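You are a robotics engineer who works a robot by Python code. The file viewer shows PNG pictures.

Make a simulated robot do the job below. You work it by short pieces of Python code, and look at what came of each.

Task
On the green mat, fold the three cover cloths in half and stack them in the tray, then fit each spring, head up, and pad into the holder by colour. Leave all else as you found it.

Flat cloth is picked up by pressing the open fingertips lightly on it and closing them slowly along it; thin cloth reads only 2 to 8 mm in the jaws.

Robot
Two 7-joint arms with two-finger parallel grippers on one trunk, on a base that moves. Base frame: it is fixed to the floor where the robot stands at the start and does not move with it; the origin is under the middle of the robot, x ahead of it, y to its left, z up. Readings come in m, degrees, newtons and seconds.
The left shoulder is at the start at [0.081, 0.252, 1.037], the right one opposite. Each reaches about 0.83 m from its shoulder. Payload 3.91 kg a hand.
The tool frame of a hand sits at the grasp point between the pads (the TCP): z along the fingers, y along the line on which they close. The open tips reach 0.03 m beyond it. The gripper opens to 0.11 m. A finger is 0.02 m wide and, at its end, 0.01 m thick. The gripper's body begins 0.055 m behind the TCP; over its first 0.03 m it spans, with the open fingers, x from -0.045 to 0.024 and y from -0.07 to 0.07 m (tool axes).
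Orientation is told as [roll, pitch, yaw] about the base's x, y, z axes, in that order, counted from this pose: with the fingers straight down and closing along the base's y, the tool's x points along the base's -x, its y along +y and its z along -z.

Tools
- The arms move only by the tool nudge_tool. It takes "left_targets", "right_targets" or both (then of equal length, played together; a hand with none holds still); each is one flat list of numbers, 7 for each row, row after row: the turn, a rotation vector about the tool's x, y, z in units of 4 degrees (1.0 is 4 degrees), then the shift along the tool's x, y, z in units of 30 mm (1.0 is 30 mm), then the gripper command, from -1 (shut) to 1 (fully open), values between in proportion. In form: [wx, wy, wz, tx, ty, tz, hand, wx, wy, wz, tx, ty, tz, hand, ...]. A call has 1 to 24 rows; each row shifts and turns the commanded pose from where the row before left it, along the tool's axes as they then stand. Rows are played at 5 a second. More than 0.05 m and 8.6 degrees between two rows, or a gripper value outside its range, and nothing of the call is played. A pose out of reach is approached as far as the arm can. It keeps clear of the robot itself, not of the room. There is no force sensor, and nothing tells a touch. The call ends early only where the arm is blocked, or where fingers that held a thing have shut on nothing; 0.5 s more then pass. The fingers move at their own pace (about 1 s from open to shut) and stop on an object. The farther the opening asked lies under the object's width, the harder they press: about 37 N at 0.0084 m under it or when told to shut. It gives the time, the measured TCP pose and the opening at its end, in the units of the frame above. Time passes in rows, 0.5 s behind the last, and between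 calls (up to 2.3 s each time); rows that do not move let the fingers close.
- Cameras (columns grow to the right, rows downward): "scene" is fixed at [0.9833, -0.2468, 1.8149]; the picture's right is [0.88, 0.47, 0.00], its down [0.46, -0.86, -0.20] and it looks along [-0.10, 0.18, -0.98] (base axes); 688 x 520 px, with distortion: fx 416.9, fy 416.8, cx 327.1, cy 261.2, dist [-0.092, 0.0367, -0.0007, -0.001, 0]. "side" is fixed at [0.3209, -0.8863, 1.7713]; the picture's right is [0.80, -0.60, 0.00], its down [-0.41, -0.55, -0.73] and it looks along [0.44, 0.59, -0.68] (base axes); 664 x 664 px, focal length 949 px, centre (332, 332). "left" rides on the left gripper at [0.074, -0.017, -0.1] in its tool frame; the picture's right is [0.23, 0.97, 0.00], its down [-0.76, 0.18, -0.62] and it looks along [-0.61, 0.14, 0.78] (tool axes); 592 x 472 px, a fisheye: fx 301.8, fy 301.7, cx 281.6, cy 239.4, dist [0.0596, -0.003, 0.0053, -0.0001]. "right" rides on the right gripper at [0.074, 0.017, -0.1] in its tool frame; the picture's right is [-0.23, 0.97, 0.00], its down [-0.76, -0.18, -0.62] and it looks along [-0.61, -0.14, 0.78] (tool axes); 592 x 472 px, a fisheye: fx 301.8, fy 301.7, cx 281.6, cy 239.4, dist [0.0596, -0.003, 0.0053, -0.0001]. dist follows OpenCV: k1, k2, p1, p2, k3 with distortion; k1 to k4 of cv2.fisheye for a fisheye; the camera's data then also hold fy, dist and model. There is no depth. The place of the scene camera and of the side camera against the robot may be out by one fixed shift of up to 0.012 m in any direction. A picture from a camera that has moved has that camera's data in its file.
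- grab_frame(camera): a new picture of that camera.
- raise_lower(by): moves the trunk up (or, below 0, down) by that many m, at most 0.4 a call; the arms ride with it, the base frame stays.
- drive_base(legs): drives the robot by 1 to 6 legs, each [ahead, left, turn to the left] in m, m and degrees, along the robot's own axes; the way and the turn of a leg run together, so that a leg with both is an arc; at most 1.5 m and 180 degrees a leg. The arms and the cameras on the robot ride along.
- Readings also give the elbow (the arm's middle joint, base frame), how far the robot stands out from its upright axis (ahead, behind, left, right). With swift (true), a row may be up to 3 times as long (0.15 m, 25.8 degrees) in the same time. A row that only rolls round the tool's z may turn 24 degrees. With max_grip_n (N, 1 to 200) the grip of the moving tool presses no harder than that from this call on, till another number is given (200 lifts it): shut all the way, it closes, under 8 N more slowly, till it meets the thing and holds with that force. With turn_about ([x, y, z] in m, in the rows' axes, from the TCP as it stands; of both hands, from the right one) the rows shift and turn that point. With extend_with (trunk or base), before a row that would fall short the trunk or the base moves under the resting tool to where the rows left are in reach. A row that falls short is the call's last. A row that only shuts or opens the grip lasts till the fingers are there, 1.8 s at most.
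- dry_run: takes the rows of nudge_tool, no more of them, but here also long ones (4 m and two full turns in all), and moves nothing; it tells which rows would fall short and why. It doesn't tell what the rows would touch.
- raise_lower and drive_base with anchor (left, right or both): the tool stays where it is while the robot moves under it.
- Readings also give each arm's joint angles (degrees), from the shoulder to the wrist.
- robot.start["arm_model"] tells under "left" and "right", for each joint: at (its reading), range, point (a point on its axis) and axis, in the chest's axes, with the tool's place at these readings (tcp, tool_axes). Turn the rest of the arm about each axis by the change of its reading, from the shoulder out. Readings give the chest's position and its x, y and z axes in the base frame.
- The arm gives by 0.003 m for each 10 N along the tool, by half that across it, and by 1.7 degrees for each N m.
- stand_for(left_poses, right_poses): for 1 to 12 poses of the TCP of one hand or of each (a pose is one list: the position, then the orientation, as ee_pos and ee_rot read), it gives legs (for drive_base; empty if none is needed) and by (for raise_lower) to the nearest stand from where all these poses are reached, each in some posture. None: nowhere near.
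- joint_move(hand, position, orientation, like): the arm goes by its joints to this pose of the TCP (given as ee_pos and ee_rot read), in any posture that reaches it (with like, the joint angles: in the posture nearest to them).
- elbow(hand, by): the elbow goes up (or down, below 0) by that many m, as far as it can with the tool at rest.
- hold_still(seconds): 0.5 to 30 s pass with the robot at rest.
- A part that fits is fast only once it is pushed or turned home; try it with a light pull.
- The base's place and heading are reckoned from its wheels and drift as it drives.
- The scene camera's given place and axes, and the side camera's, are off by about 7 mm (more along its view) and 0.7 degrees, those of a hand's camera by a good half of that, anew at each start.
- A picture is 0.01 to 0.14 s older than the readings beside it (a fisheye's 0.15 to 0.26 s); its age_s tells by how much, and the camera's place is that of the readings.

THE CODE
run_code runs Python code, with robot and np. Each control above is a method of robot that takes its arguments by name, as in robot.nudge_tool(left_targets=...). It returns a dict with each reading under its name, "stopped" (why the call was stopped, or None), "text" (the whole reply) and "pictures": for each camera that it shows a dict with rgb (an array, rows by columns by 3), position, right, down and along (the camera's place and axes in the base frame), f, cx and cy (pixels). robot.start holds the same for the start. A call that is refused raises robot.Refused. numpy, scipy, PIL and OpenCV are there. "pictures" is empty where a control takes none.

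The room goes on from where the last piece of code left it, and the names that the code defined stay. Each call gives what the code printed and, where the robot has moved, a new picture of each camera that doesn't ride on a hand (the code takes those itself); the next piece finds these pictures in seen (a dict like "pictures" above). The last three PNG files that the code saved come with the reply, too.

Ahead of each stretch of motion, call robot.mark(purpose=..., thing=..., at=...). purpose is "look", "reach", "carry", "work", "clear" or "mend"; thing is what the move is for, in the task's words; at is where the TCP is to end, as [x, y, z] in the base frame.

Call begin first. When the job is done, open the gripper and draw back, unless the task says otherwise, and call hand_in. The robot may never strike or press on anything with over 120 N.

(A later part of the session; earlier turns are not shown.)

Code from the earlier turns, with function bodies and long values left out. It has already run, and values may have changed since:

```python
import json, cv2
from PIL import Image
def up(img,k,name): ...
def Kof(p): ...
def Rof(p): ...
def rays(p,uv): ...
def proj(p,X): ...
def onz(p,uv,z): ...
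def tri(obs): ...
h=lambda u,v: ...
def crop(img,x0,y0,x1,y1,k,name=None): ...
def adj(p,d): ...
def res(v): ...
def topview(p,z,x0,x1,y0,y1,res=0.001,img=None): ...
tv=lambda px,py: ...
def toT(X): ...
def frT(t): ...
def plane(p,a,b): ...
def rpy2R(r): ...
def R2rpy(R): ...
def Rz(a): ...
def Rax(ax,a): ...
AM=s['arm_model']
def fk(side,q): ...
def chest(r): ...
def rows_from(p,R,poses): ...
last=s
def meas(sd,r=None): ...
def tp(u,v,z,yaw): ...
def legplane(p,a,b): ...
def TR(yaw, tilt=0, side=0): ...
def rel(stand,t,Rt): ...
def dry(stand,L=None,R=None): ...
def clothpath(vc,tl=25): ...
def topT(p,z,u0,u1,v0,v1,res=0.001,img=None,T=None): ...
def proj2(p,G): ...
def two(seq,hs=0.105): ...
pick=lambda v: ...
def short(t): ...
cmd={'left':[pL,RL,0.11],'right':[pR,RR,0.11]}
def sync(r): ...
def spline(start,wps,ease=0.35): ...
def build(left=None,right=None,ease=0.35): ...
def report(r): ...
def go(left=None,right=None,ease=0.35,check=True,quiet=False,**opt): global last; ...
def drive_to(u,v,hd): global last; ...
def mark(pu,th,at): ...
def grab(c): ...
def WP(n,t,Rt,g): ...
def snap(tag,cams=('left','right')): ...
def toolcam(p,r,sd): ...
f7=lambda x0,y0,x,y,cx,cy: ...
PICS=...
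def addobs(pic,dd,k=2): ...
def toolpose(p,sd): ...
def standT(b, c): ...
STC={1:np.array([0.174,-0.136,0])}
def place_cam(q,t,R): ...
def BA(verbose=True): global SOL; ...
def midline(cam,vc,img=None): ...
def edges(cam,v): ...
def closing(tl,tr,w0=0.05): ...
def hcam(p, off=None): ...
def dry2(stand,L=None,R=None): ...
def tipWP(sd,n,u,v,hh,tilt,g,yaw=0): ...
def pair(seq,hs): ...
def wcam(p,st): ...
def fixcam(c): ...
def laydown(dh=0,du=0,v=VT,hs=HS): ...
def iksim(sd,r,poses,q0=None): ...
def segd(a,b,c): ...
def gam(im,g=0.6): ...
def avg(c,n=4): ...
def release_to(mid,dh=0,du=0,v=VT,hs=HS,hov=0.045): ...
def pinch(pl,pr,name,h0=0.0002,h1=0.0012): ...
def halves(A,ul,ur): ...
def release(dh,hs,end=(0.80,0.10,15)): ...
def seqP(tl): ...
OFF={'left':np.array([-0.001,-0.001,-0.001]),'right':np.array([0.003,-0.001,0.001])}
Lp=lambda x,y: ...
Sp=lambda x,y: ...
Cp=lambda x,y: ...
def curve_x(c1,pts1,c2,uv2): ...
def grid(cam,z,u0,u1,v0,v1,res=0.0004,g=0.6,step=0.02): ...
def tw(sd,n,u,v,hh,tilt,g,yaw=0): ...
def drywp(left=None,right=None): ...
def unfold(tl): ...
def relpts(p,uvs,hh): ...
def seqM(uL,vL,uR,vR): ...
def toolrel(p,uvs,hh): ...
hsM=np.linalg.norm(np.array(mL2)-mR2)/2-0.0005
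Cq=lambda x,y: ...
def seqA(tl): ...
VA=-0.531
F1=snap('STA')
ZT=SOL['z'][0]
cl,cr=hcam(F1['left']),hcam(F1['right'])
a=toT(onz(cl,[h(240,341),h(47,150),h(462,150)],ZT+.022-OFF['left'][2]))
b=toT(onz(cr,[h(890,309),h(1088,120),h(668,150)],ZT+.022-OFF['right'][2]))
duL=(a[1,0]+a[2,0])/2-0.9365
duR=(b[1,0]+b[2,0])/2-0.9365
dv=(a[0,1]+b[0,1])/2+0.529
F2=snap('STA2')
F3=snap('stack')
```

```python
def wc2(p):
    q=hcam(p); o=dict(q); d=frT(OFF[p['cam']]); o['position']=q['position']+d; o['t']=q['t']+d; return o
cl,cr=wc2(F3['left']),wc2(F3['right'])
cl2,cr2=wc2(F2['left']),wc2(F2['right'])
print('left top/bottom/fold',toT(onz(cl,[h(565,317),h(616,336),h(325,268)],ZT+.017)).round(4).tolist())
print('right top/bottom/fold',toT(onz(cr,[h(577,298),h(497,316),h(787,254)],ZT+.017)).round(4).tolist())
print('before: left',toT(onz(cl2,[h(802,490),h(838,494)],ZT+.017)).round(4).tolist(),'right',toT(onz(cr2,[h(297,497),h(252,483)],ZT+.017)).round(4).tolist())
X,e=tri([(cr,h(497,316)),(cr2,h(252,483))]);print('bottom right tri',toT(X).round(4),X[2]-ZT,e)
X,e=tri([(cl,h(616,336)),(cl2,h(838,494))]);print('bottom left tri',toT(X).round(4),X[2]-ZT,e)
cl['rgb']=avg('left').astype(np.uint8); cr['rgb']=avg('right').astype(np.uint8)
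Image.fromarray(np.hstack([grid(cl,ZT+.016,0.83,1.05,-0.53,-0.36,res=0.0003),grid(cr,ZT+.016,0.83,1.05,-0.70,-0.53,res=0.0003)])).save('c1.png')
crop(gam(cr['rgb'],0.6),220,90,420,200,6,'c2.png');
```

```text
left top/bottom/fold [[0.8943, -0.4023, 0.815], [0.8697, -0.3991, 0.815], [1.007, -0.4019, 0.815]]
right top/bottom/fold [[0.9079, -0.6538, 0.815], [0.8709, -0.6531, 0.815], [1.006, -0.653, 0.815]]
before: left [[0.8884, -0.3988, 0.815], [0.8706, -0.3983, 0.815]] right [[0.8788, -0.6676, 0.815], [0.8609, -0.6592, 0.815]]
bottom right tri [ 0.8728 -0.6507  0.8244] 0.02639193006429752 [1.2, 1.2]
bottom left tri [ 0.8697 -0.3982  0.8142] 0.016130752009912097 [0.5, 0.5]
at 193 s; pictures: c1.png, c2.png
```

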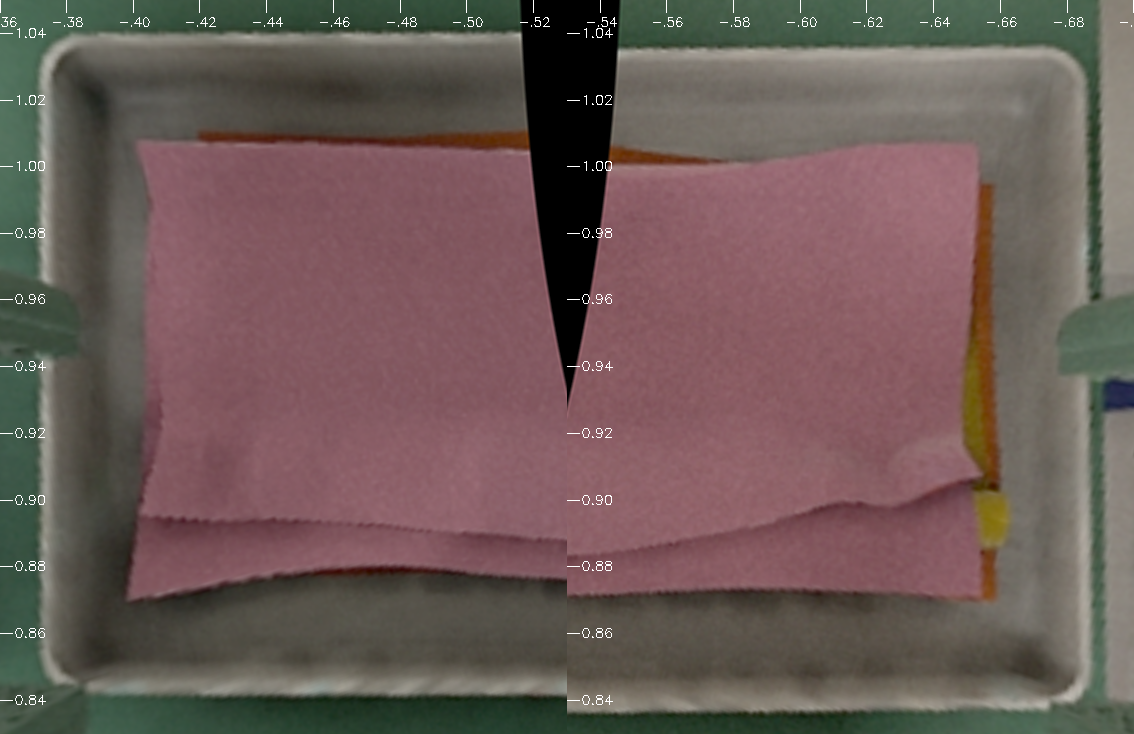

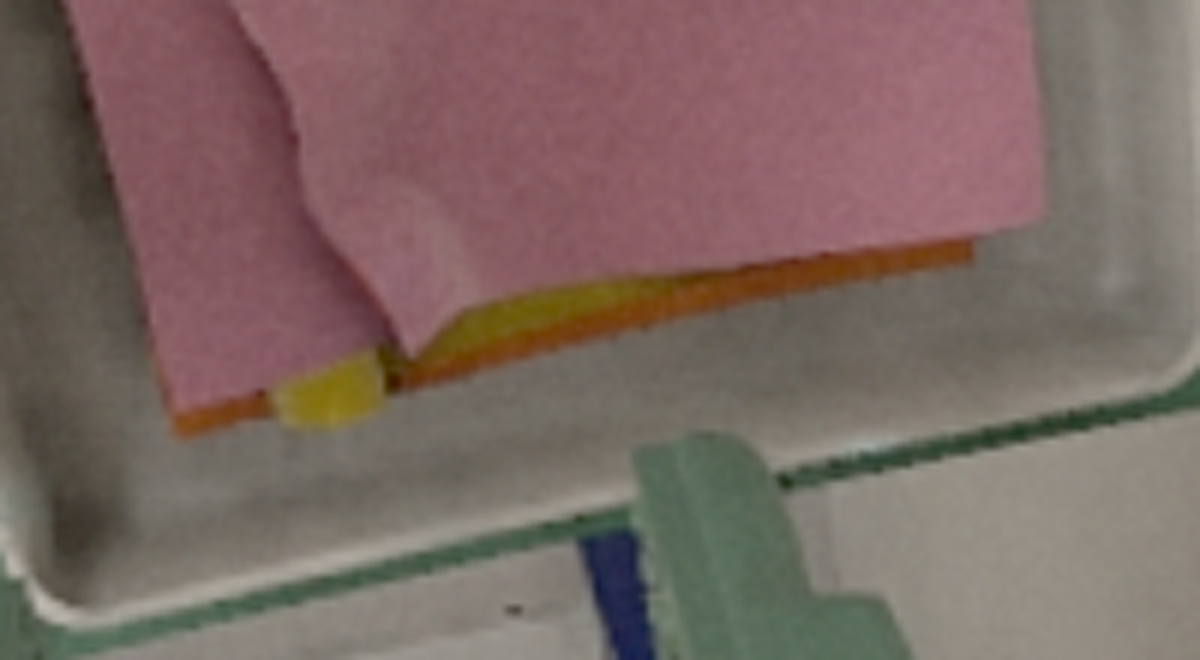

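```python
sL,sR=(0.906,-0.428),(0.903,-0.629)
mark('work','pink cover cloth',frT([0.893,sR[1],0.85]))
go(left=[tipWP('left',6,*sL,0.04,0,0.05),tipWP('left',4,*sL,0.0205,0,0.05)],right=[tipWP('right',6,*sR,0.04,0,0.05),tipWP('right',4,*sR,0.0205,0,0.05)],ease=0.3)
G1=snap('tidy1'); up(gam(G1['left']['rgb'],.7),2,'left.png'); up(gam(G1['right']['rgb'],.7),2,'right.png')
```

```text
t 195.7 stopped None base [0.3066, -0.3878, -22.9] chest [0.3654, -0.4126, 1.0473]
  left T [ 0.9042 -0.4217  0.8499] rot [-0.4, 0.1, 78.0] err mm [0.6 0.2 0.4] deg 0.42 w 0.0504 elb [ 0.834 -0.124  1.085] q [133.4, 8.7, -102.6, 82.5, -79.3, 80.3, -7.4]
  right T [ 0.9067 -0.6226  0.8473] rot [0.1, -0.1, -102.1] err mm [ 0.2  0.4 -0.2] deg 0.21 w 0.0502 elb [ 0.658 -0.802  1.072] q [132.3, 36.4, -102.4, 89.9, -83.2, 82.8, -48.3]
at 196 s; pictures: scene, side, left.png, right.png
```

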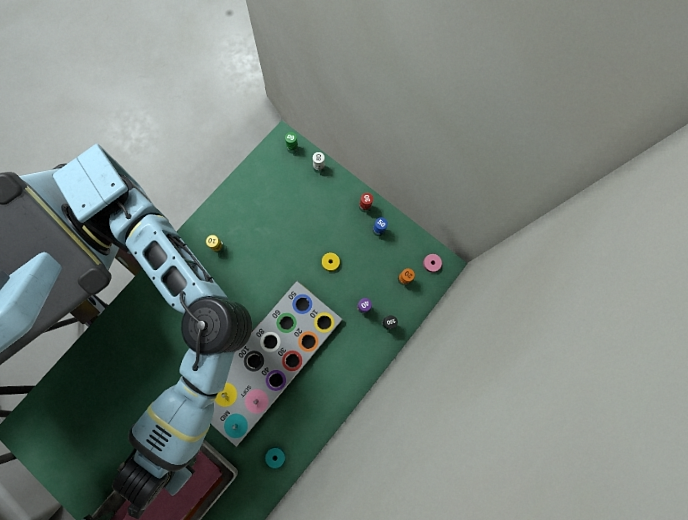

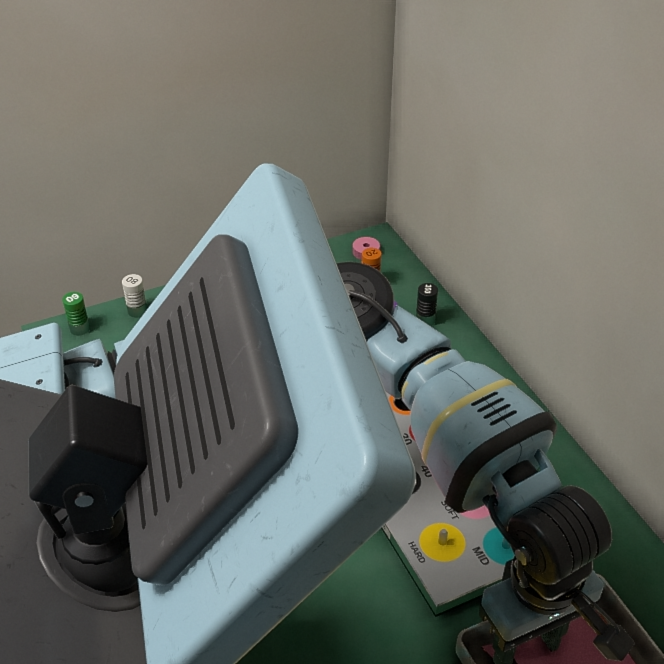

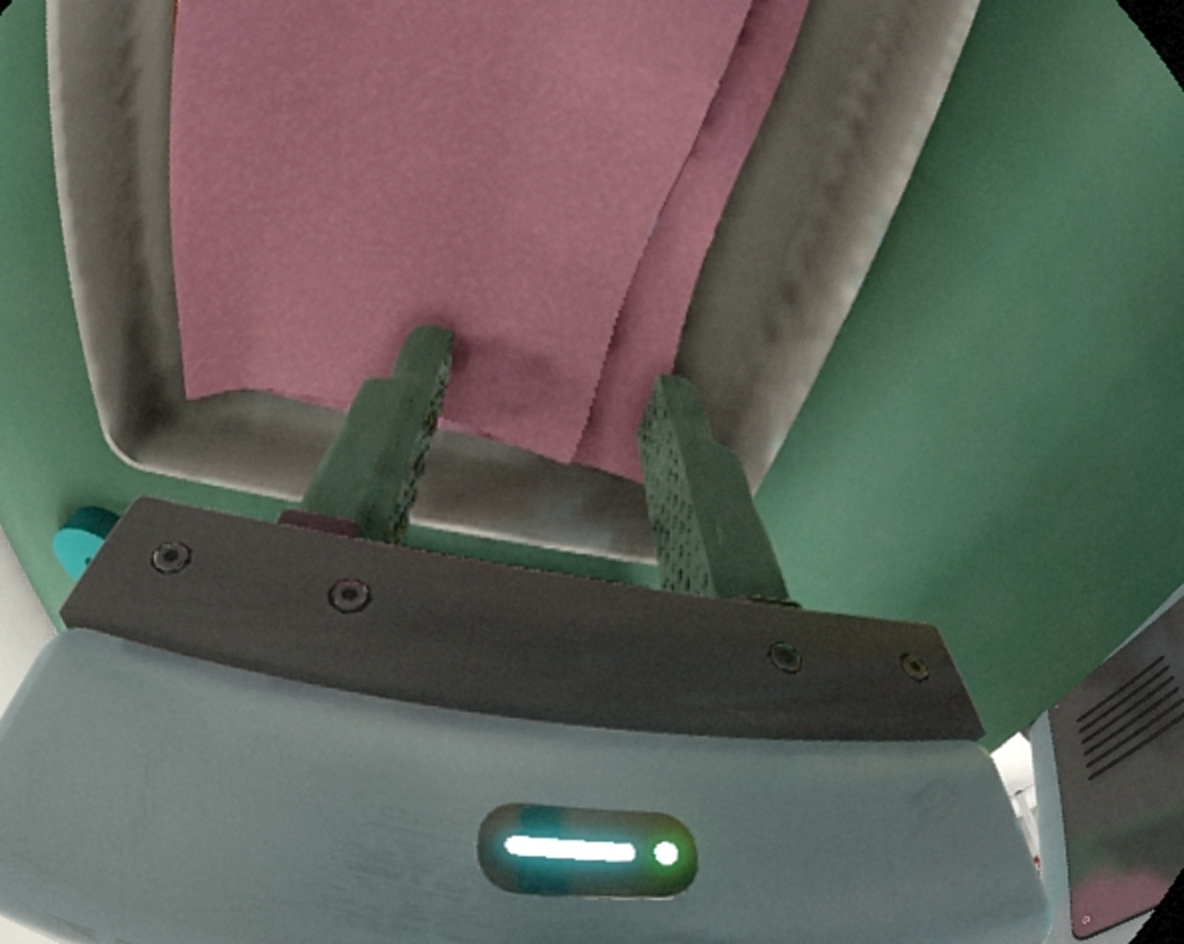

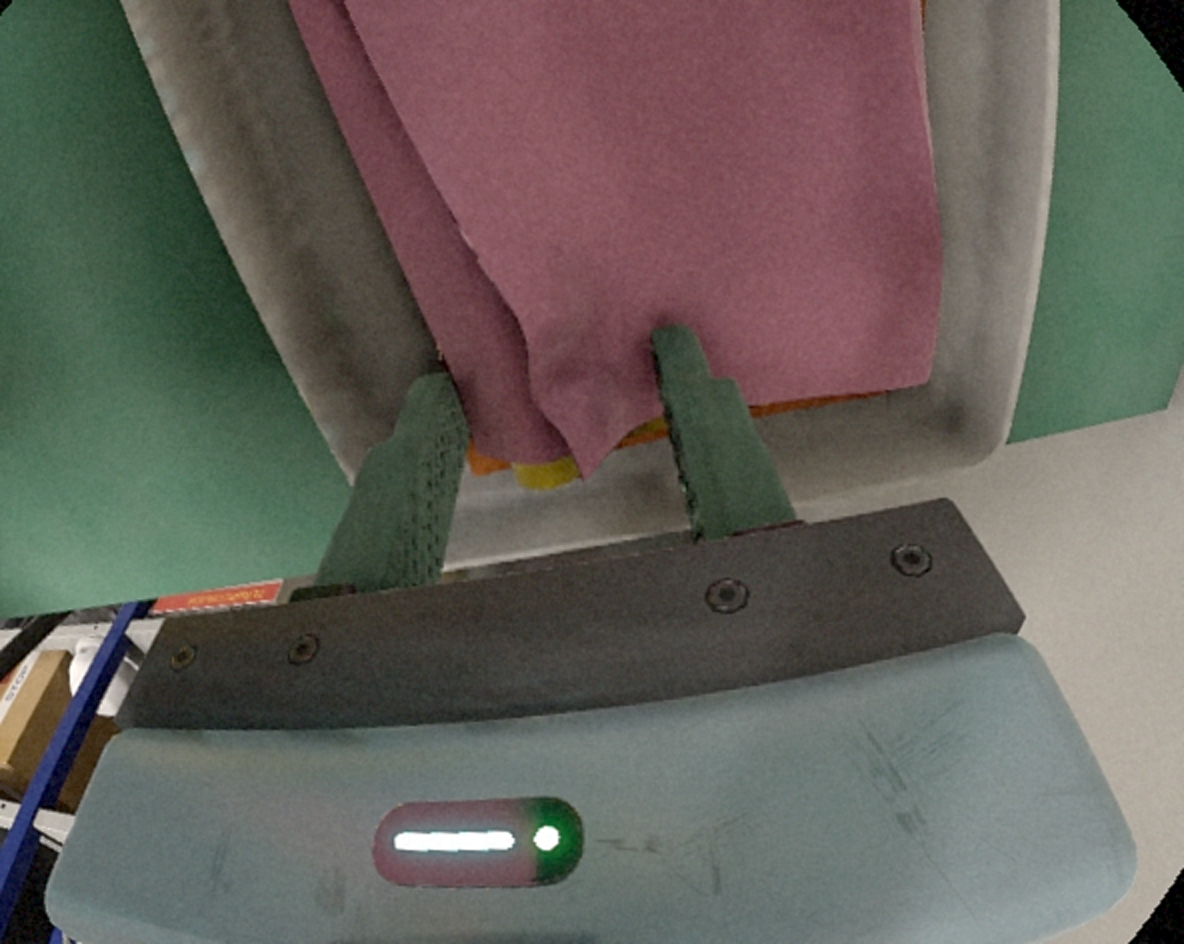

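```python
dL,dR=0.014,0.022
go(left=[tipWP('left',7,sL[0]-dL/2,sL[1],0.0195,0,0.05-dL)],right=[tipWP('right',7,sR[0]-dR/2,sR[1],0.0195,0,0.05-dR)],ease=1)
G2=snap('tidy2'); up(gam(G2['left']['rgb'],.7),2,'left.png'); up(gam(G2['right']['rgb'],.7),2,'right.png')
```

```text
t 197.3 stopped None base [0.3066, -0.3878, -22.9] chest [0.3654, -0.4126, 1.0473]
  left T [ 0.8977 -0.4216  0.8488] rot [-0.1, -0.3, 78.1] err mm [1.1 0.4 0.3] deg 0.32 w 0.0342 elb [ 0.834 -0.124  1.086] q [133.4, 8.6, -102.6, 83.5, -79.2, 80.4, -6.4]
  right T [ 0.8962 -0.6229  0.8467] rot [0.1, -0.1, -102.1] err mm [0.7 0.  0.2] deg 0.21 w 0.0281 elb [ 0.653 -0.808  1.072] q [132.5, 37.9, -102.4, 92.8, -83.6, 82.7, -46.8]
at 197 s; pictures: scene, side, left.png, right.png
```

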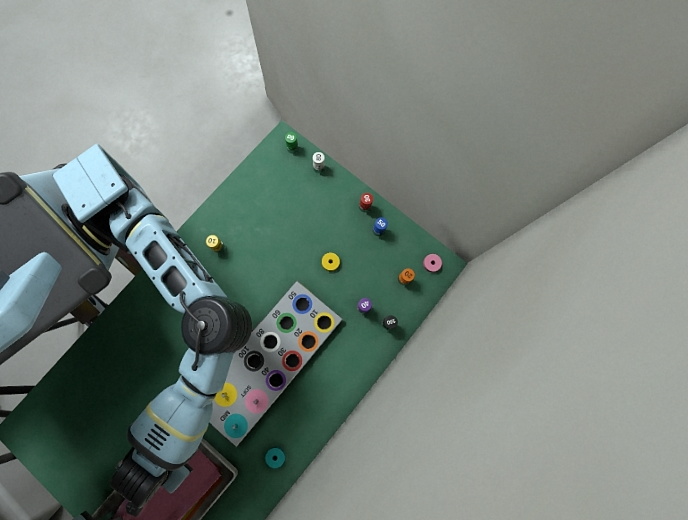

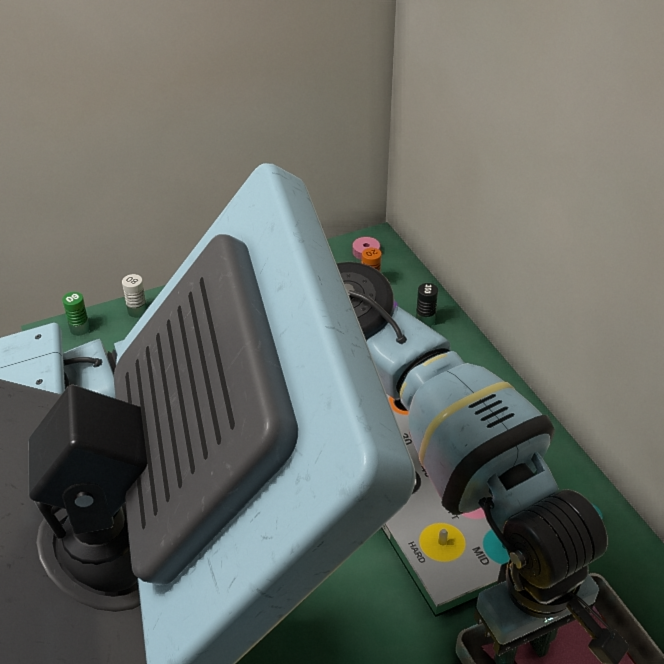

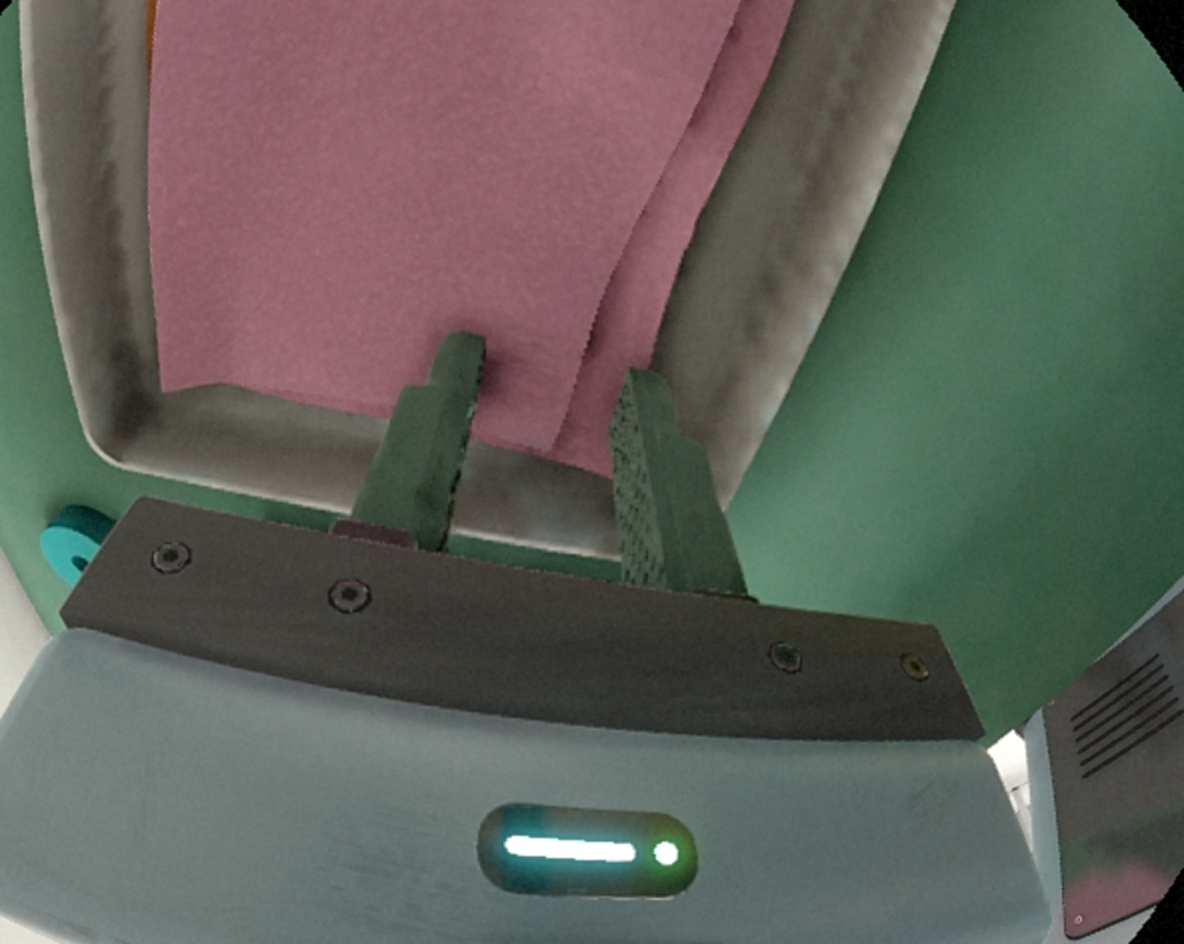

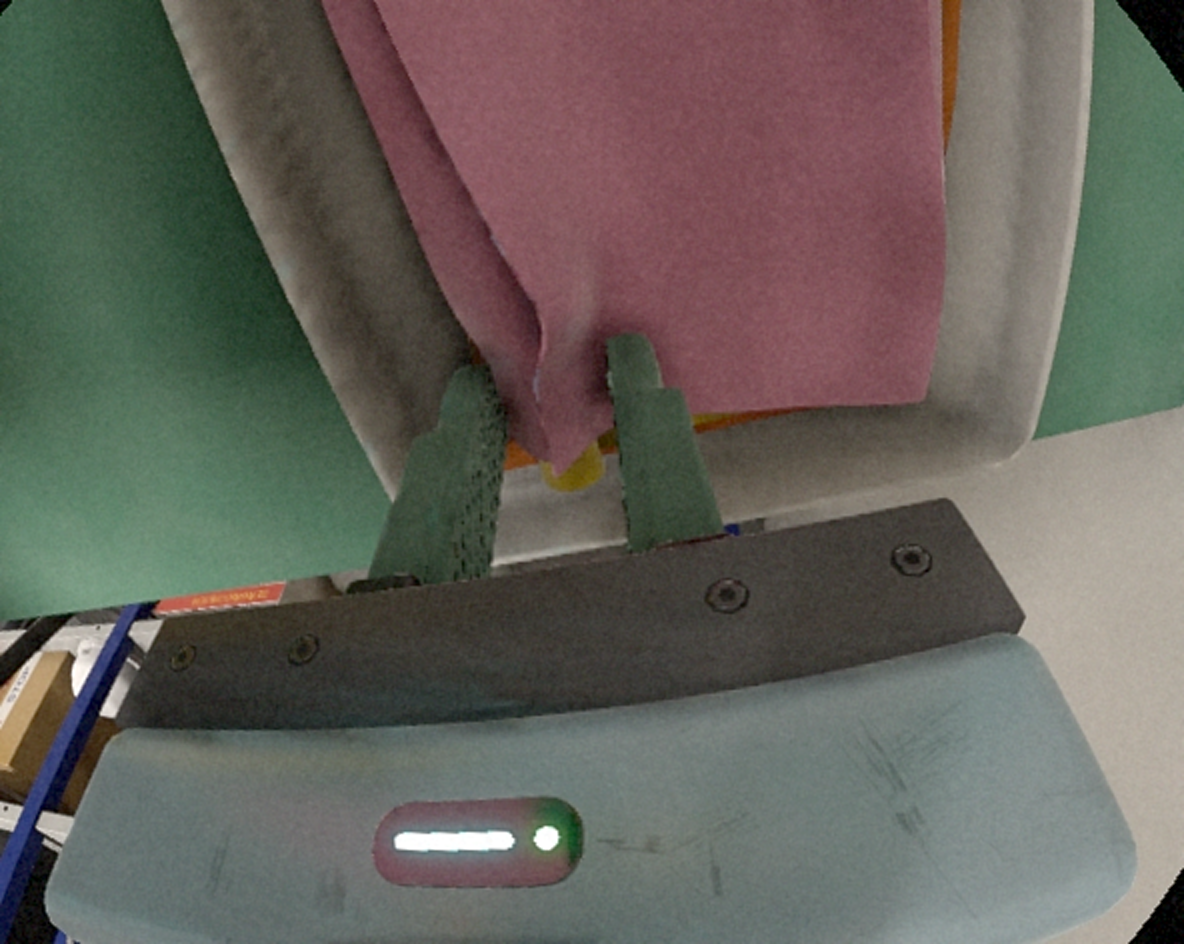

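```python
mark('clear','pink cover cloth',frT([0.895,sR[1],0.92]))
go(left=[tipWP('left',3,sL[0]-dL/2,sL[1],0.04,0,0.05-dL),tipWP('left',4,0.895,sL[1],0.085,0,0.05)],right=[tipWP('right',3,sR[0]-dR/2,sR[1],0.04,0,0.05-dR),tipWP('right',4,0.893,sR[1],0.085,0,0.05)],ease=0.3)
G3=snap('tidy3'); cl,cr=wc2(G3['left']),wc2(G3['right'])
cl['rgb']=avg('left').astype(np.uint8); cr['rgb']=avg('right').astype(np.uint8)
Image.fromarray(np.hstack([grid(cl,ZT+.02,0.83,1.05,-0.51,-0.36,res=0.0003),grid(cr,ZT+.02,0.83,1.05,-0.70,-0.55,res=0.0003)])).save('c1.png')
up(gam(cr['rgb'],.7),2,'right.png')
```

```text
t 199.1 stopped None base [0.3066, -0.3878, -22.9] chest [0.3655, -0.4127, 1.0473]
  left T [ 0.8934 -0.4215  0.9146] rot [0.2, -0.1, 78.1] err mm [0.8 0.4 0.6] deg 0.23 w 0.05 elb [ 0.828 -0.121  1.117] q [138.5, 9.1, -98.1, 83.0, -74.6, 86.4, -7.0]
  right T [ 0.8973 -0.6229  0.9125] rot [0.0, 0.1, -102.1] err mm [0.9 0.  0.5] deg 0.18 w 0.05 elb [ 0.649 -0.806  1.099] q [137.5, 37.7, -98.6, 91.1, -79.1, 89.5, -48.0]
at 199 s; pictures: scene, side, c1.png, right.png
```

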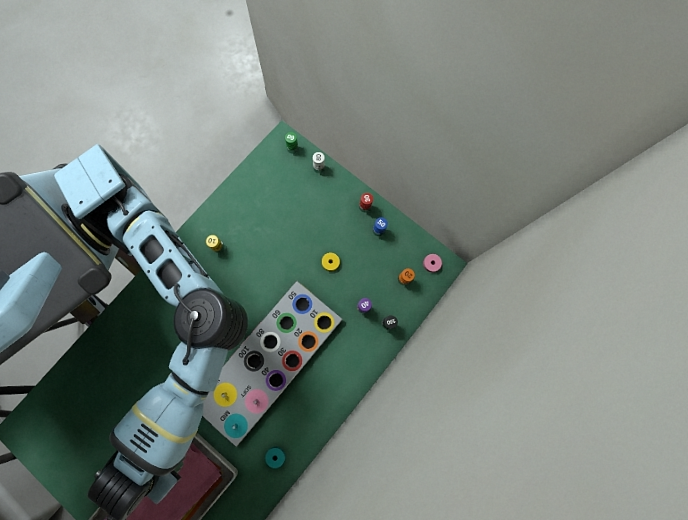

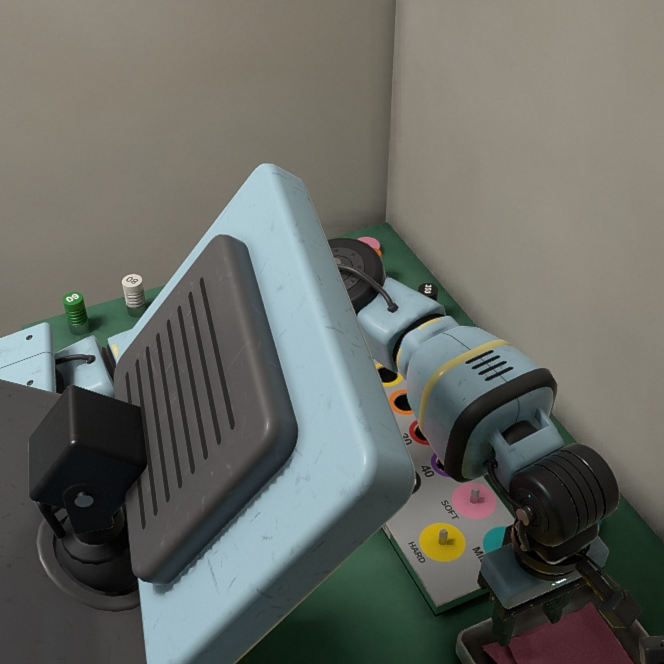

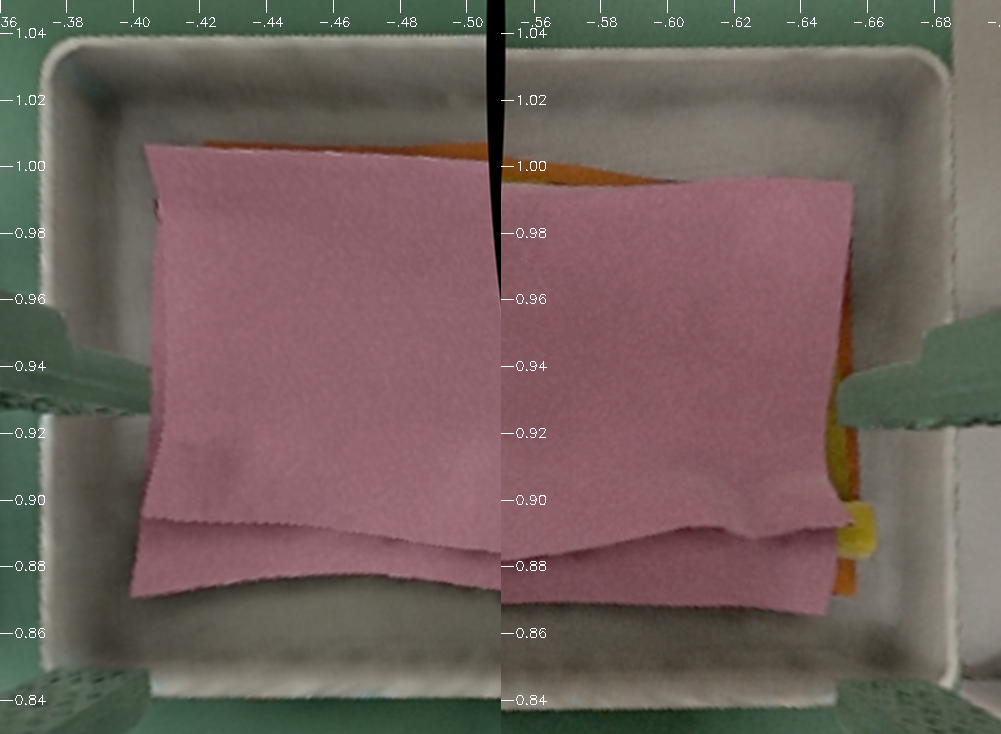

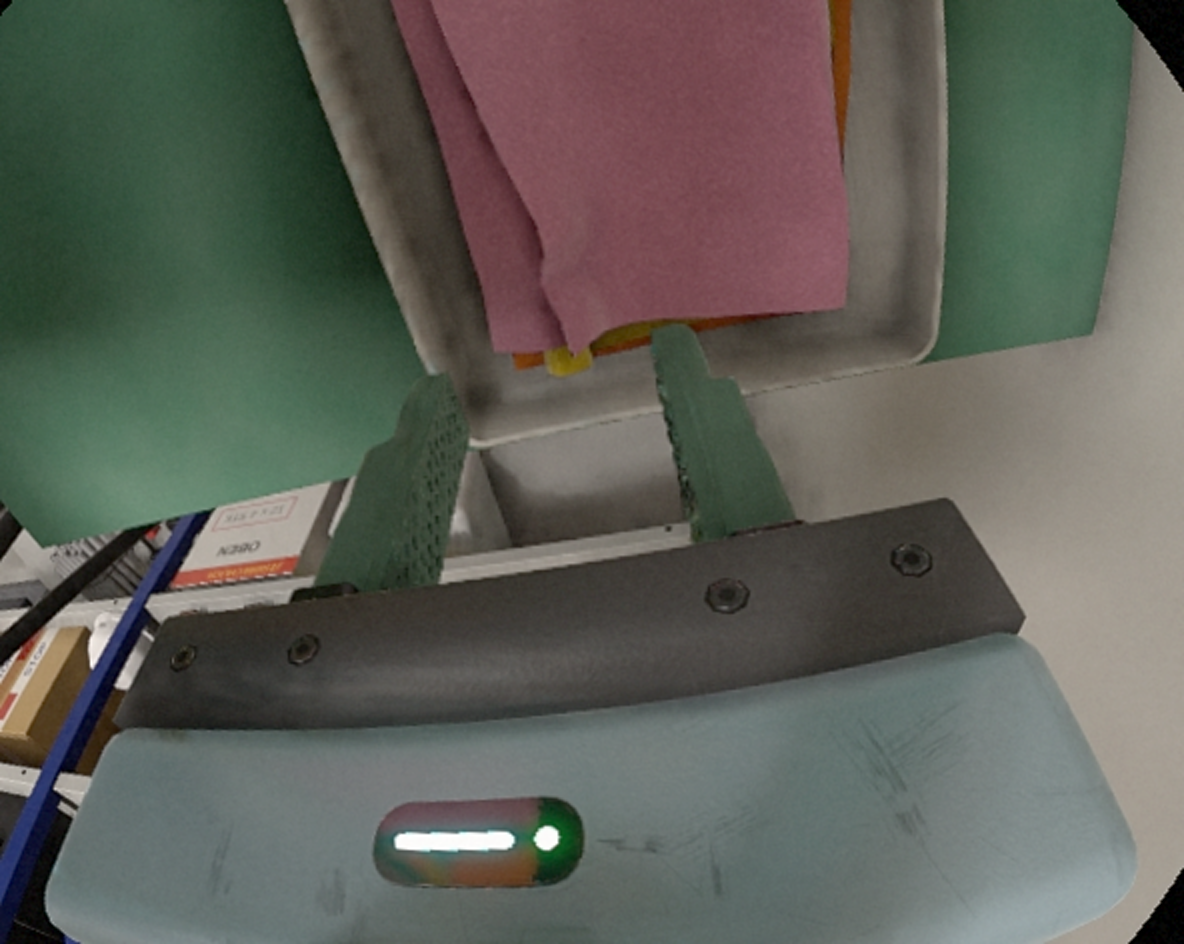

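```python
from PIL import Image
for k,v in SOL['W'].items(): print(k,toT(v).round(4))
print(SOL.keys()); print(SOL['S'],STC,SOL['A'])
report(last)
ps=grab('scene'); pd_=grab('side')
Image.fromarray(up(ps['rgb'],2) if False else cv2.resize(ps['rgb'],None,fx=2,fy=2,interpolation=cv2.INTER_CUBIC)).save('a.png')
Image.fromarray(cv2.resize(pd_['rgb'],None,fx=1.6,fy=1.6,interpolation=cv2.INTER_CUBIC)).save('b.png')
```

```text
d_pink [1.0707 0.295  0.8106]
d_teal [ 1.0705 -0.2964  0.8107]
d_yel [0.8754 0.1351 0.8107]
h_black [ 0.8911 -0.1631  0.82  ]
h_blue [0.8914 0.0104 0.8199]
h_green [ 0.8914 -0.0469  0.8199]
h_or [ 0.9592 -0.0475  0.8202]
h_pur [ 0.9593 -0.163   0.82  ]
h_red [ 0.9589 -0.1052  0.82  ]
h_white [ 0.8917 -0.1052  0.8202]
h_yel [0.9591 0.0107 0.8201]
matNL [0.5224 0.3523 0.7973]
or_FL [0.8063 0.2765 0.7991]
or_FR [0.8117 0.0171 0.7992]
or_NL [0.5452 0.274  0.7992]
or_NR [0.5505 0.0156 0.7995]
p_hard [ 0.8911 -0.2627  0.82  ]
p_mid [ 0.9562 -0.2985  0.8201]
p_soft [ 0.9563 -0.2271  0.8201]
pk_FL [ 0.8113 -0.047   0.7991]
pk_FR [ 0.8075 -0.3061  0.7988]
pk_NL [ 0.5499 -0.0396  0.7988]
pk_NR [ 0.546  -0.2997  0.7989]
s_black [1.0771 0.1073 0.8589]
s_blue [0.9151 0.276  0.8589]
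s_green [0.6009 0.3073 0.8593]
s_or [1.0408 0.2192 0.8588]
s_pur [1.0066 0.1002 0.8589]
s_red [0.8497 0.3035 0.8587]
s_white [0.6904 0.3095 0.8588]
s_yel [ 0.6346 -0.0151  0.8588]
ye_FL [ 0.8163 -0.3711  0.799 ]
ye_FR [ 0.8027 -0.6292  0.799 ]
ye_NL [ 0.5543 -0.3549  0.7992]
ye_NR [ 0.5409 -0.6157  0.799 ]
dict_keys(['C', 'HC', 'TW', 'F', 'H', 'A', 'S', 'z', 'W', 'TP'])
{1: array([ 5.24949210e-05, -2.31502444e-03,  4.65134380e-03]), 2: array([-0.00064707, -0.00171685, -0.00301517]), 3: array([ 0.00092505, -0.00023829, -0.00253004]), 4: array([ 0.00240124,  0.00278108, -0.00740194])} {1: array([ 0.174, -0.136,  0.   ]), 2: array([ 0.272 , -0.3675,  0.    ]), 3: array([ 0.24  , -0.3765,  0.    ]), 4: array([ 0.3065, -0.3878,  0.    ])} [[-0.00172657  0.00123724 -0.00087415]
 [ 0.00157723 -0.00176938  0.00190673]]
t 199.1 stopped None base [0.3066, -0.3878, -22.9] chest [0.3655, -0.4127, 1.0473]
  left T [ 0.8934 -0.4215  0.9146] rot [0.2, -0.1, 78.1] err mm [0.8 0.4 0.6] deg 0.23 w 0.05 elb [ 0.828 -0.121  1.117] q [138.5, 9.1, -98.1, 83.0, -74.6, 86.4, -7.0]
  right T [ 0.8973 -0.6229  0.9125] rot [0.0, 0.1, -102.1] err mm [0.9 0.  0.5] deg 0.18 w 0.05 elb [ 0.649 -0.806  1.099] q [137.5, 37.7, -98.6, 91.1, -79.1, 89.5, -48.0]
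at 199 s; pictures: a.png, b.png
```

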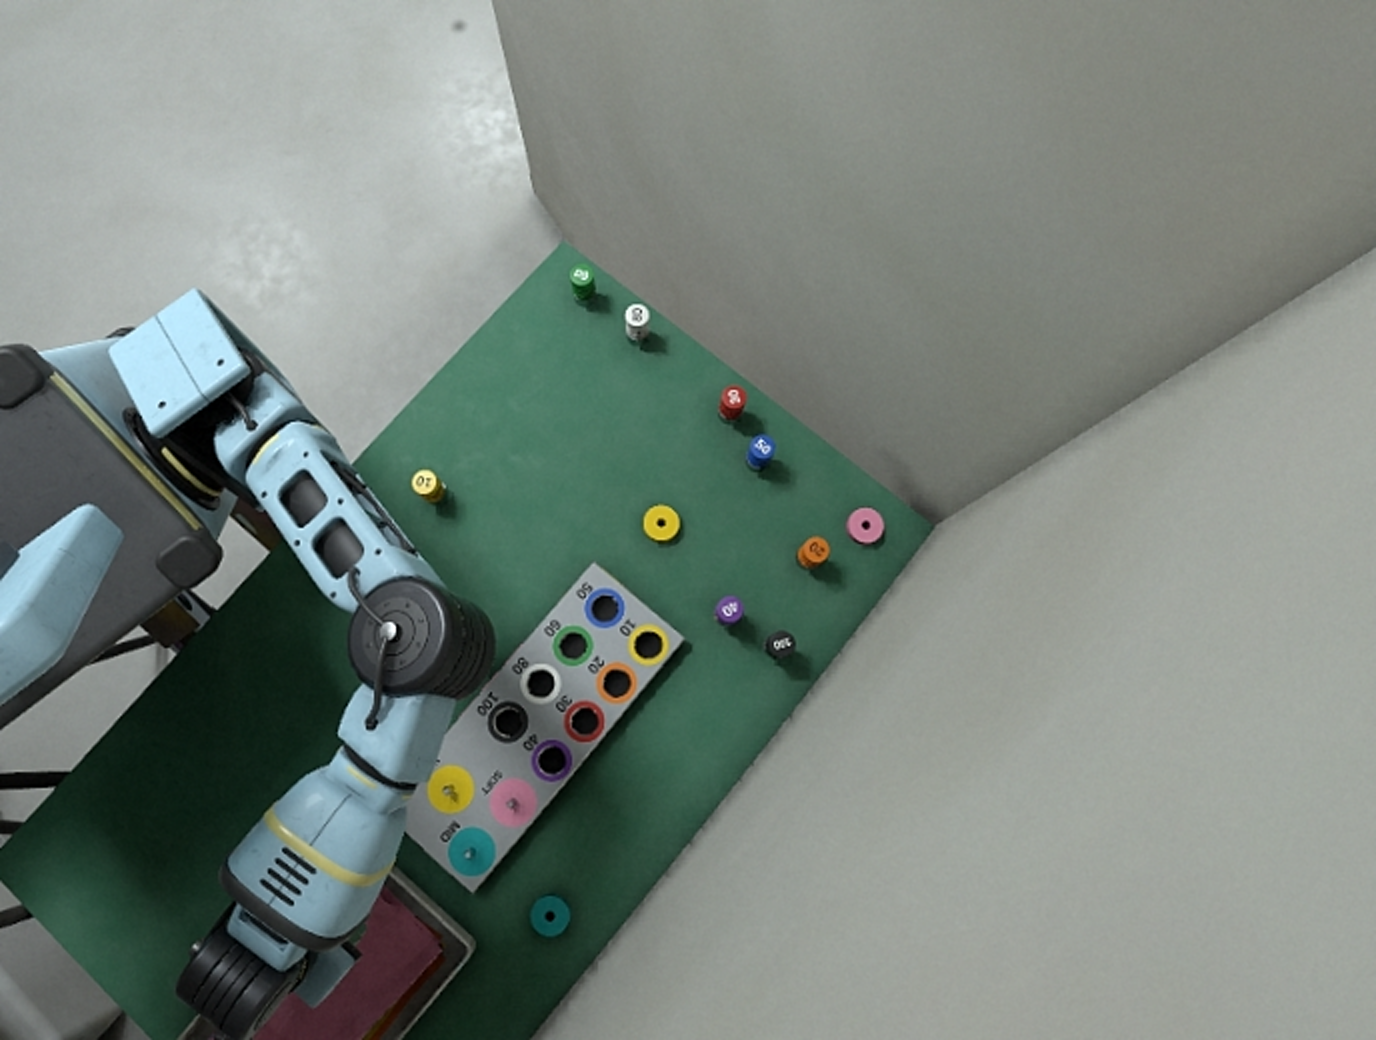

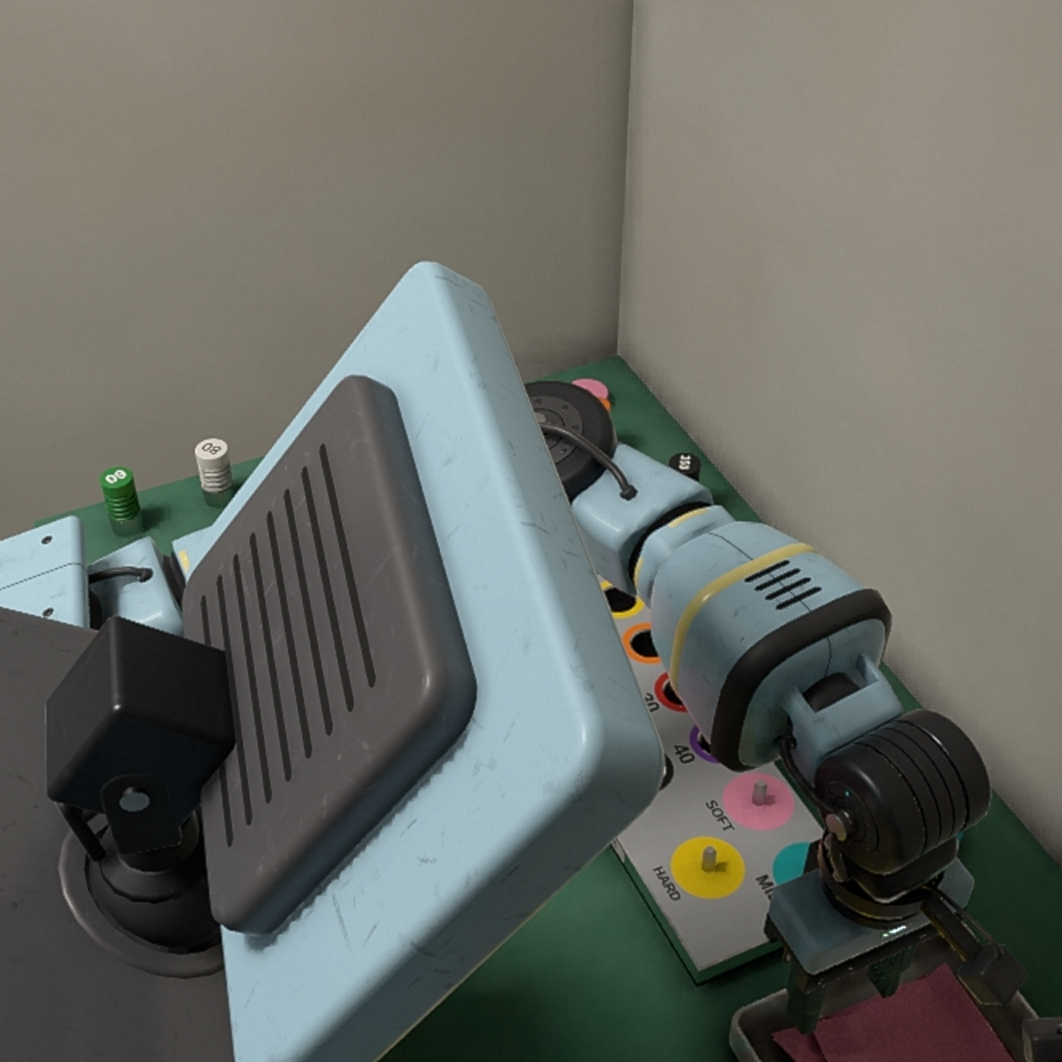

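```python
Wt={k:toT(v) for k,v in SOL['W'].items()}
def RY(yaw,tilt): return Rz(yaw)@TR(0,tilt)
def pose_on(c,ztip,yaw,tilt,mid=0.0):
    # tool pose such that the point 'mid' behind finger tips on tool axis is at c (u,v), height ztip above mat
    R=RY(yaw,tilt); return np.array([c[0],c[1],ZT+ztip])-(0.03-mid)*R[:,2],R
t,R,P=fk('left',last['left_joint angles']); print(P.round(3),t.round(3), np.linalg.norm(P[5]-t),np.linalg.norm(P[6]-t))
print(AM['left']['range'])
stand=(0.33,-0.18,0)
plan=[('s_yel','h_yel',10,-10),('s_green','h_green',45,0),('s_white','h_white',45,0),('s_red','h_red',30,0),('s_blue','h_blue',30,0),('s_pur','h_pur',10,10),('s_or','h_or',20,15),('s_black','h_black',10,20),('d_yel','p_hard',10,10),('d_pink','p_soft',30,25)]
for a,b,yaw,tilt in plan:
    z=0.04 if a[0]=='s' else 0.002
    L=[pose_on(Wt[a],z+0.08,yaw,tilt),pose_on(Wt[a],z,yaw,tilt),pose_on(Wt[a],z+0.08,yaw,tilt),pose_on(Wt[b],z+0.08,yaw,tilt),pose_on(Wt[b],z+0.003,yaw,tilt)]
    print(a,dry2(stand,L=L,R=[pose_on((0.88,-0.55),0.12,-60,0)]*5))
```

```text
[[ 0.02   0.182  0.   ]
 [ 0.02   0.252  0.   ]
 [ 0.085  0.268  0.074]
 [ 0.244  0.275  0.247]
 [ 0.291  0.19   0.28 ]
 [ 0.351 -0.009  0.304]
 [ 0.381 -0.008  0.258]] [ 0.456 -0.008  0.145] 0.19001605305955338 0.13498870323104803
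[[-66.0, 170.0], [-23.0, 147.0], [-147.0, 147.0], [2.0, 144.0], [-164.0, 164.0], [-115.0, 115.0], [-172.0, 172.0]]
s_yel OK
s_green OK
s_white OK
s_red OK
s_blue OK
s_pur OK
s_or OK
s_black OK
d_yel OK
d_pink OK
at 199 s; pictures: scene, side
```

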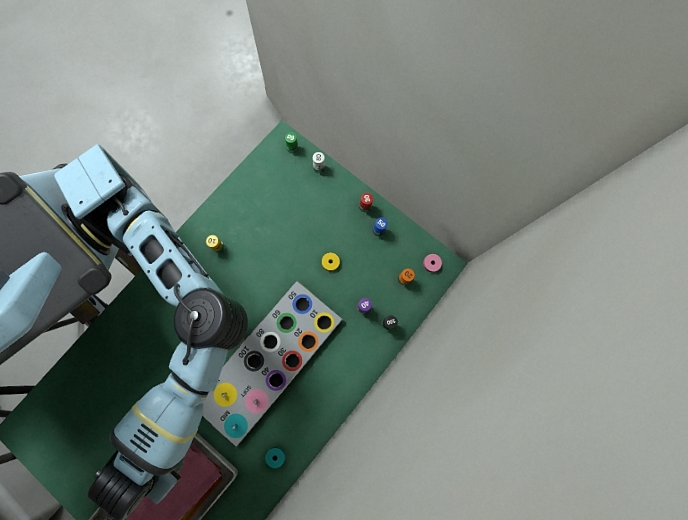

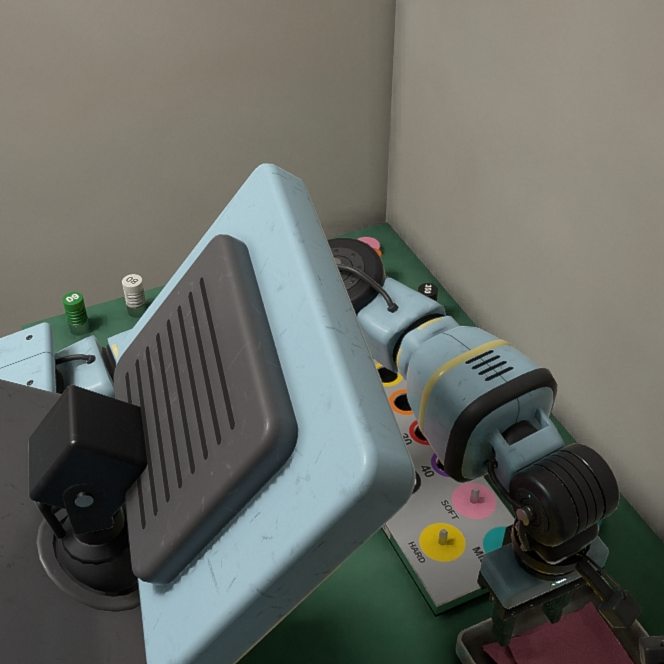

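```python
def emu(stand,t,Rt):
    x,y,a=last['robot x, y, heading']; Q=Rz(a); p,Rr=rel(stand,t,Rt); return Q@p+[x,y,0],Q@Rr
def unemu(stand,Tpts):
    x,y,a=last['robot x, y, heading']; B=frT(Tpts); r=(B-[x,y,0])@Rz(a); return r@Rz(stand[2]).T+[stand[0],stand[1],0]
def wallv(u): return np.interp(u,[0,0.4,0.6,0.9,1.03,1.14],[0.71,0.58,0.52,0.43,0.39,0.355])
def simseq(stand,seq,verbose=True):
    st=[cmd['left'][0].copy(),cmd['left'][1].copy(),0.05]; q=None
    for name,(t,Rt) in seq:
        p,R=emu(stand,t,Rt); ps=spline(st,[(12,p,R,0.05)]); out=iksim('left',last,ps,q); q=out[-1][0]; st=[p,R,0.05]
        P=unemu(stand,out[-1][1]); cl=min(((wallv(unemu(stand,o[1])[:,0])-unemu(stand,o[1])[:,1])*0.955)[3:].min() for o in out)
        if name: print(f'{name:8s}',q.round(0),'elb',P[3].round(3),'wr',P[5].round(3),'wall',round(cl,3),'far',round(1.145-P[5][0],3))
seq=[]
plan=[('s_red','h_red',45,0),('s_blue','h_blue',45,0),('s_white','h_white',45,0),('s_green','h_green',45,0),('s_yel','h_yel',20,-10),('s_pur','h_pur',15,10),('s_or','h_or',20,15),('s_black','h_black',10,20),('d_yel','p_hard',10,10),('d_pink','p_soft',30,25)]
for a,b,yaw,tilt in plan:
    z=0.04 if a[0]=='s' else 0.002
    seq+=[('',pose_on(Wt[a],z+0.08,yaw,tilt)),(a,pose_on(Wt[a],z,yaw,tilt)),('',pose_on(Wt[a],z+0.08,yaw,tilt)),('',pose_on(Wt[b],z+0.08,yaw,tilt)),(b,pose_on(Wt[b],z+0.003,yaw,tilt)),('',pose_on(Wt[b],z+0.08,yaw,tilt))]
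simseq(stand,seq)
print({k:last[k] for k in last if 'stands' in k or 'out' in k})
```

```text
s_red    [ 135.   70. -101.   89.  -86.   89. -116.] elb [0.549 0.375 1.059] wr [0.85  0.304 1.058] wall 0.127 far 0.295
h_red    [131.  12. -99.  63. -81.  87. -85.] elb [0.739 0.111 1.073] wr [ 0.959 -0.105  1.061] wall 0.35 far 0.186
s_blue   [ 133.   57. -101.   75.  -84.   88. -118.] elb [0.612 0.336 1.063] wr [0.915 0.276 1.058] wall 0.142 far 0.23
h_blue   [133.  36. -99.  92. -82.  86. -80.] elb [0.692 0.245 1.079] wr [0.891 0.01  1.061] wall 0.236 far 0.254
s_white  [ 142.   97. -102.  121.  -89.   96. -111.] elb [0.399 0.406 1.026] wr [0.69  0.31  1.058] wall 0.146 far 0.455
h_white  [ 133.   19. -100.   85.  -80.   85.  -71.] elb [0.729 0.156 1.085] wr [ 0.892 -0.105  1.061] wall 0.311 far 0.253
s_green  [ 148.  114. -102.  134.  -90.  103. -114.] elb [0.312 0.388 0.987] wr [0.601 0.307 1.058] wall 0.176 far 0.544
h_green  [ 134.   28. -101.   90.  -80.   84.  -75.] elb [0.712 0.203 1.088] wr [ 0.891 -0.047  1.061] wall 0.27 far 0.254
s_yel    [135.  49. -97. 141. -75.  81. -70.] elb [0.645 0.305 1.079] wr [ 0.671 -0.002  1.055] wall 0.193 far 0.474
h_yel    [ 129.   23.  -97.   58.  -75.   94. -125.] elb [0.726 0.175 1.062] wr [0.995 0.024 1.058] wall 0.293 far 0.15
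s_pur    [ 131.   34. -100.   69.  -90.   80. -130.] elb [0.698 0.237 1.068] wr [0.97  0.09  1.055] wall 0.242 far 0.175
h_pur    [ 132.    6. -100.   66.  -89.   83. -105.] elb [0.741 0.076 1.078] wr [ 0.922 -0.173  1.058] wall 0.384 far 0.223
s_or     [ 130.   39. -101.   57.  -91.   75. -142.] elb [0.685 0.26  1.061] wr [0.987 0.2   1.051] wall 0.186 far 0.158
h_or     [ 134.   24. -102.   84.  -95.   81.  -99.] elb [0.722 0.179 1.085] wr [ 0.906 -0.067  1.054] wall 0.29 far 0.239
s_black  [ 129.   28. -100.   56.  -94.   71. -141.] elb [0.715 0.205 1.059] wr [1.003 0.094 1.045] wall 0.256 far 0.142
h_black  [ 135.   13. -102.   95. -100.   80.  -87.] elb [0.735 0.117 1.097] wr [ 0.817 -0.176  1.048] wall 0.346 far 0.328
d_yel    [ 132.   57. -105.  106.  -96.   77. -120.] elb [0.613 0.336 1.06 ] wr [0.838 0.128 1.017] wall 0.172 far 0.307
p_hard   [ 130.   -5. -101.   69.  -90.   80.  -95.] elb [0.737 0.013 1.063] wr [ 0.853 -0.269  1.02 ] wall 0.444 far 0.292
d_pink   [ 126.   39. -105.   49.  -97.   62. -137.] elb [0.684 0.262 1.04 ] wr [0.99  0.249 0.999] wall 0.13 far 0.155
p_soft   [ 129.   -9. -106.   61. -102.   82.  -78.] elb [ 0.734 -0.006  1.059] wr [ 0.876 -0.274  1.002] wall 0.462 far 0.269
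{"left joints allow a turn about the tool's z of": [160.0, -200.0], "right joints allow a turn about the tool's z of": [220.0, -120.0], 'stands out': [0.63, 0.32, 0.34, 0.5]}
at 199 s; pictures: none, as the robot has not moved
```

```python
mark('reach','springs',frT([0.854,-0.186,0.9146]))
r=drive_to(0.33,-0.18,0)
S5=snap('stand5')
up(gam(S5['left']['rgb'],0.75),2,'a.png'); up(gam(S5['right']['rgb'],0.75),2,'b.png')
```

```text
leg [-0.063  0.131] 11.0
t 201.0 stopped None base [0.281, -0.2425, -12.2] chest [0.3478, -0.2597, 1.0473]
  left T [ 0.854  -0.1911  0.914 ] rot [0.2, -0.1, 88.6] err mm [0. 0. 0.] deg 0.0 w 0.05 elb [0.735 0.093 1.117] q [138.5, 9.1, -98.1, 83.0, -74.6, 86.3, -6.9]
  right T [ 0.8946 -0.3884  0.9117] rot [0.0, 0.1, -91.5] err mm [0. 0. 0.] deg 0.0 w 0.05 elb [ 0.684 -0.615  1.098] q [137.5, 37.7, -98.7, 91.3, -79.1, 89.5, -47.9]
stand [ 0.3251 -0.1791  0.    ] -0.25
at 201 s; pictures: scene, side, a.png, b.png
```

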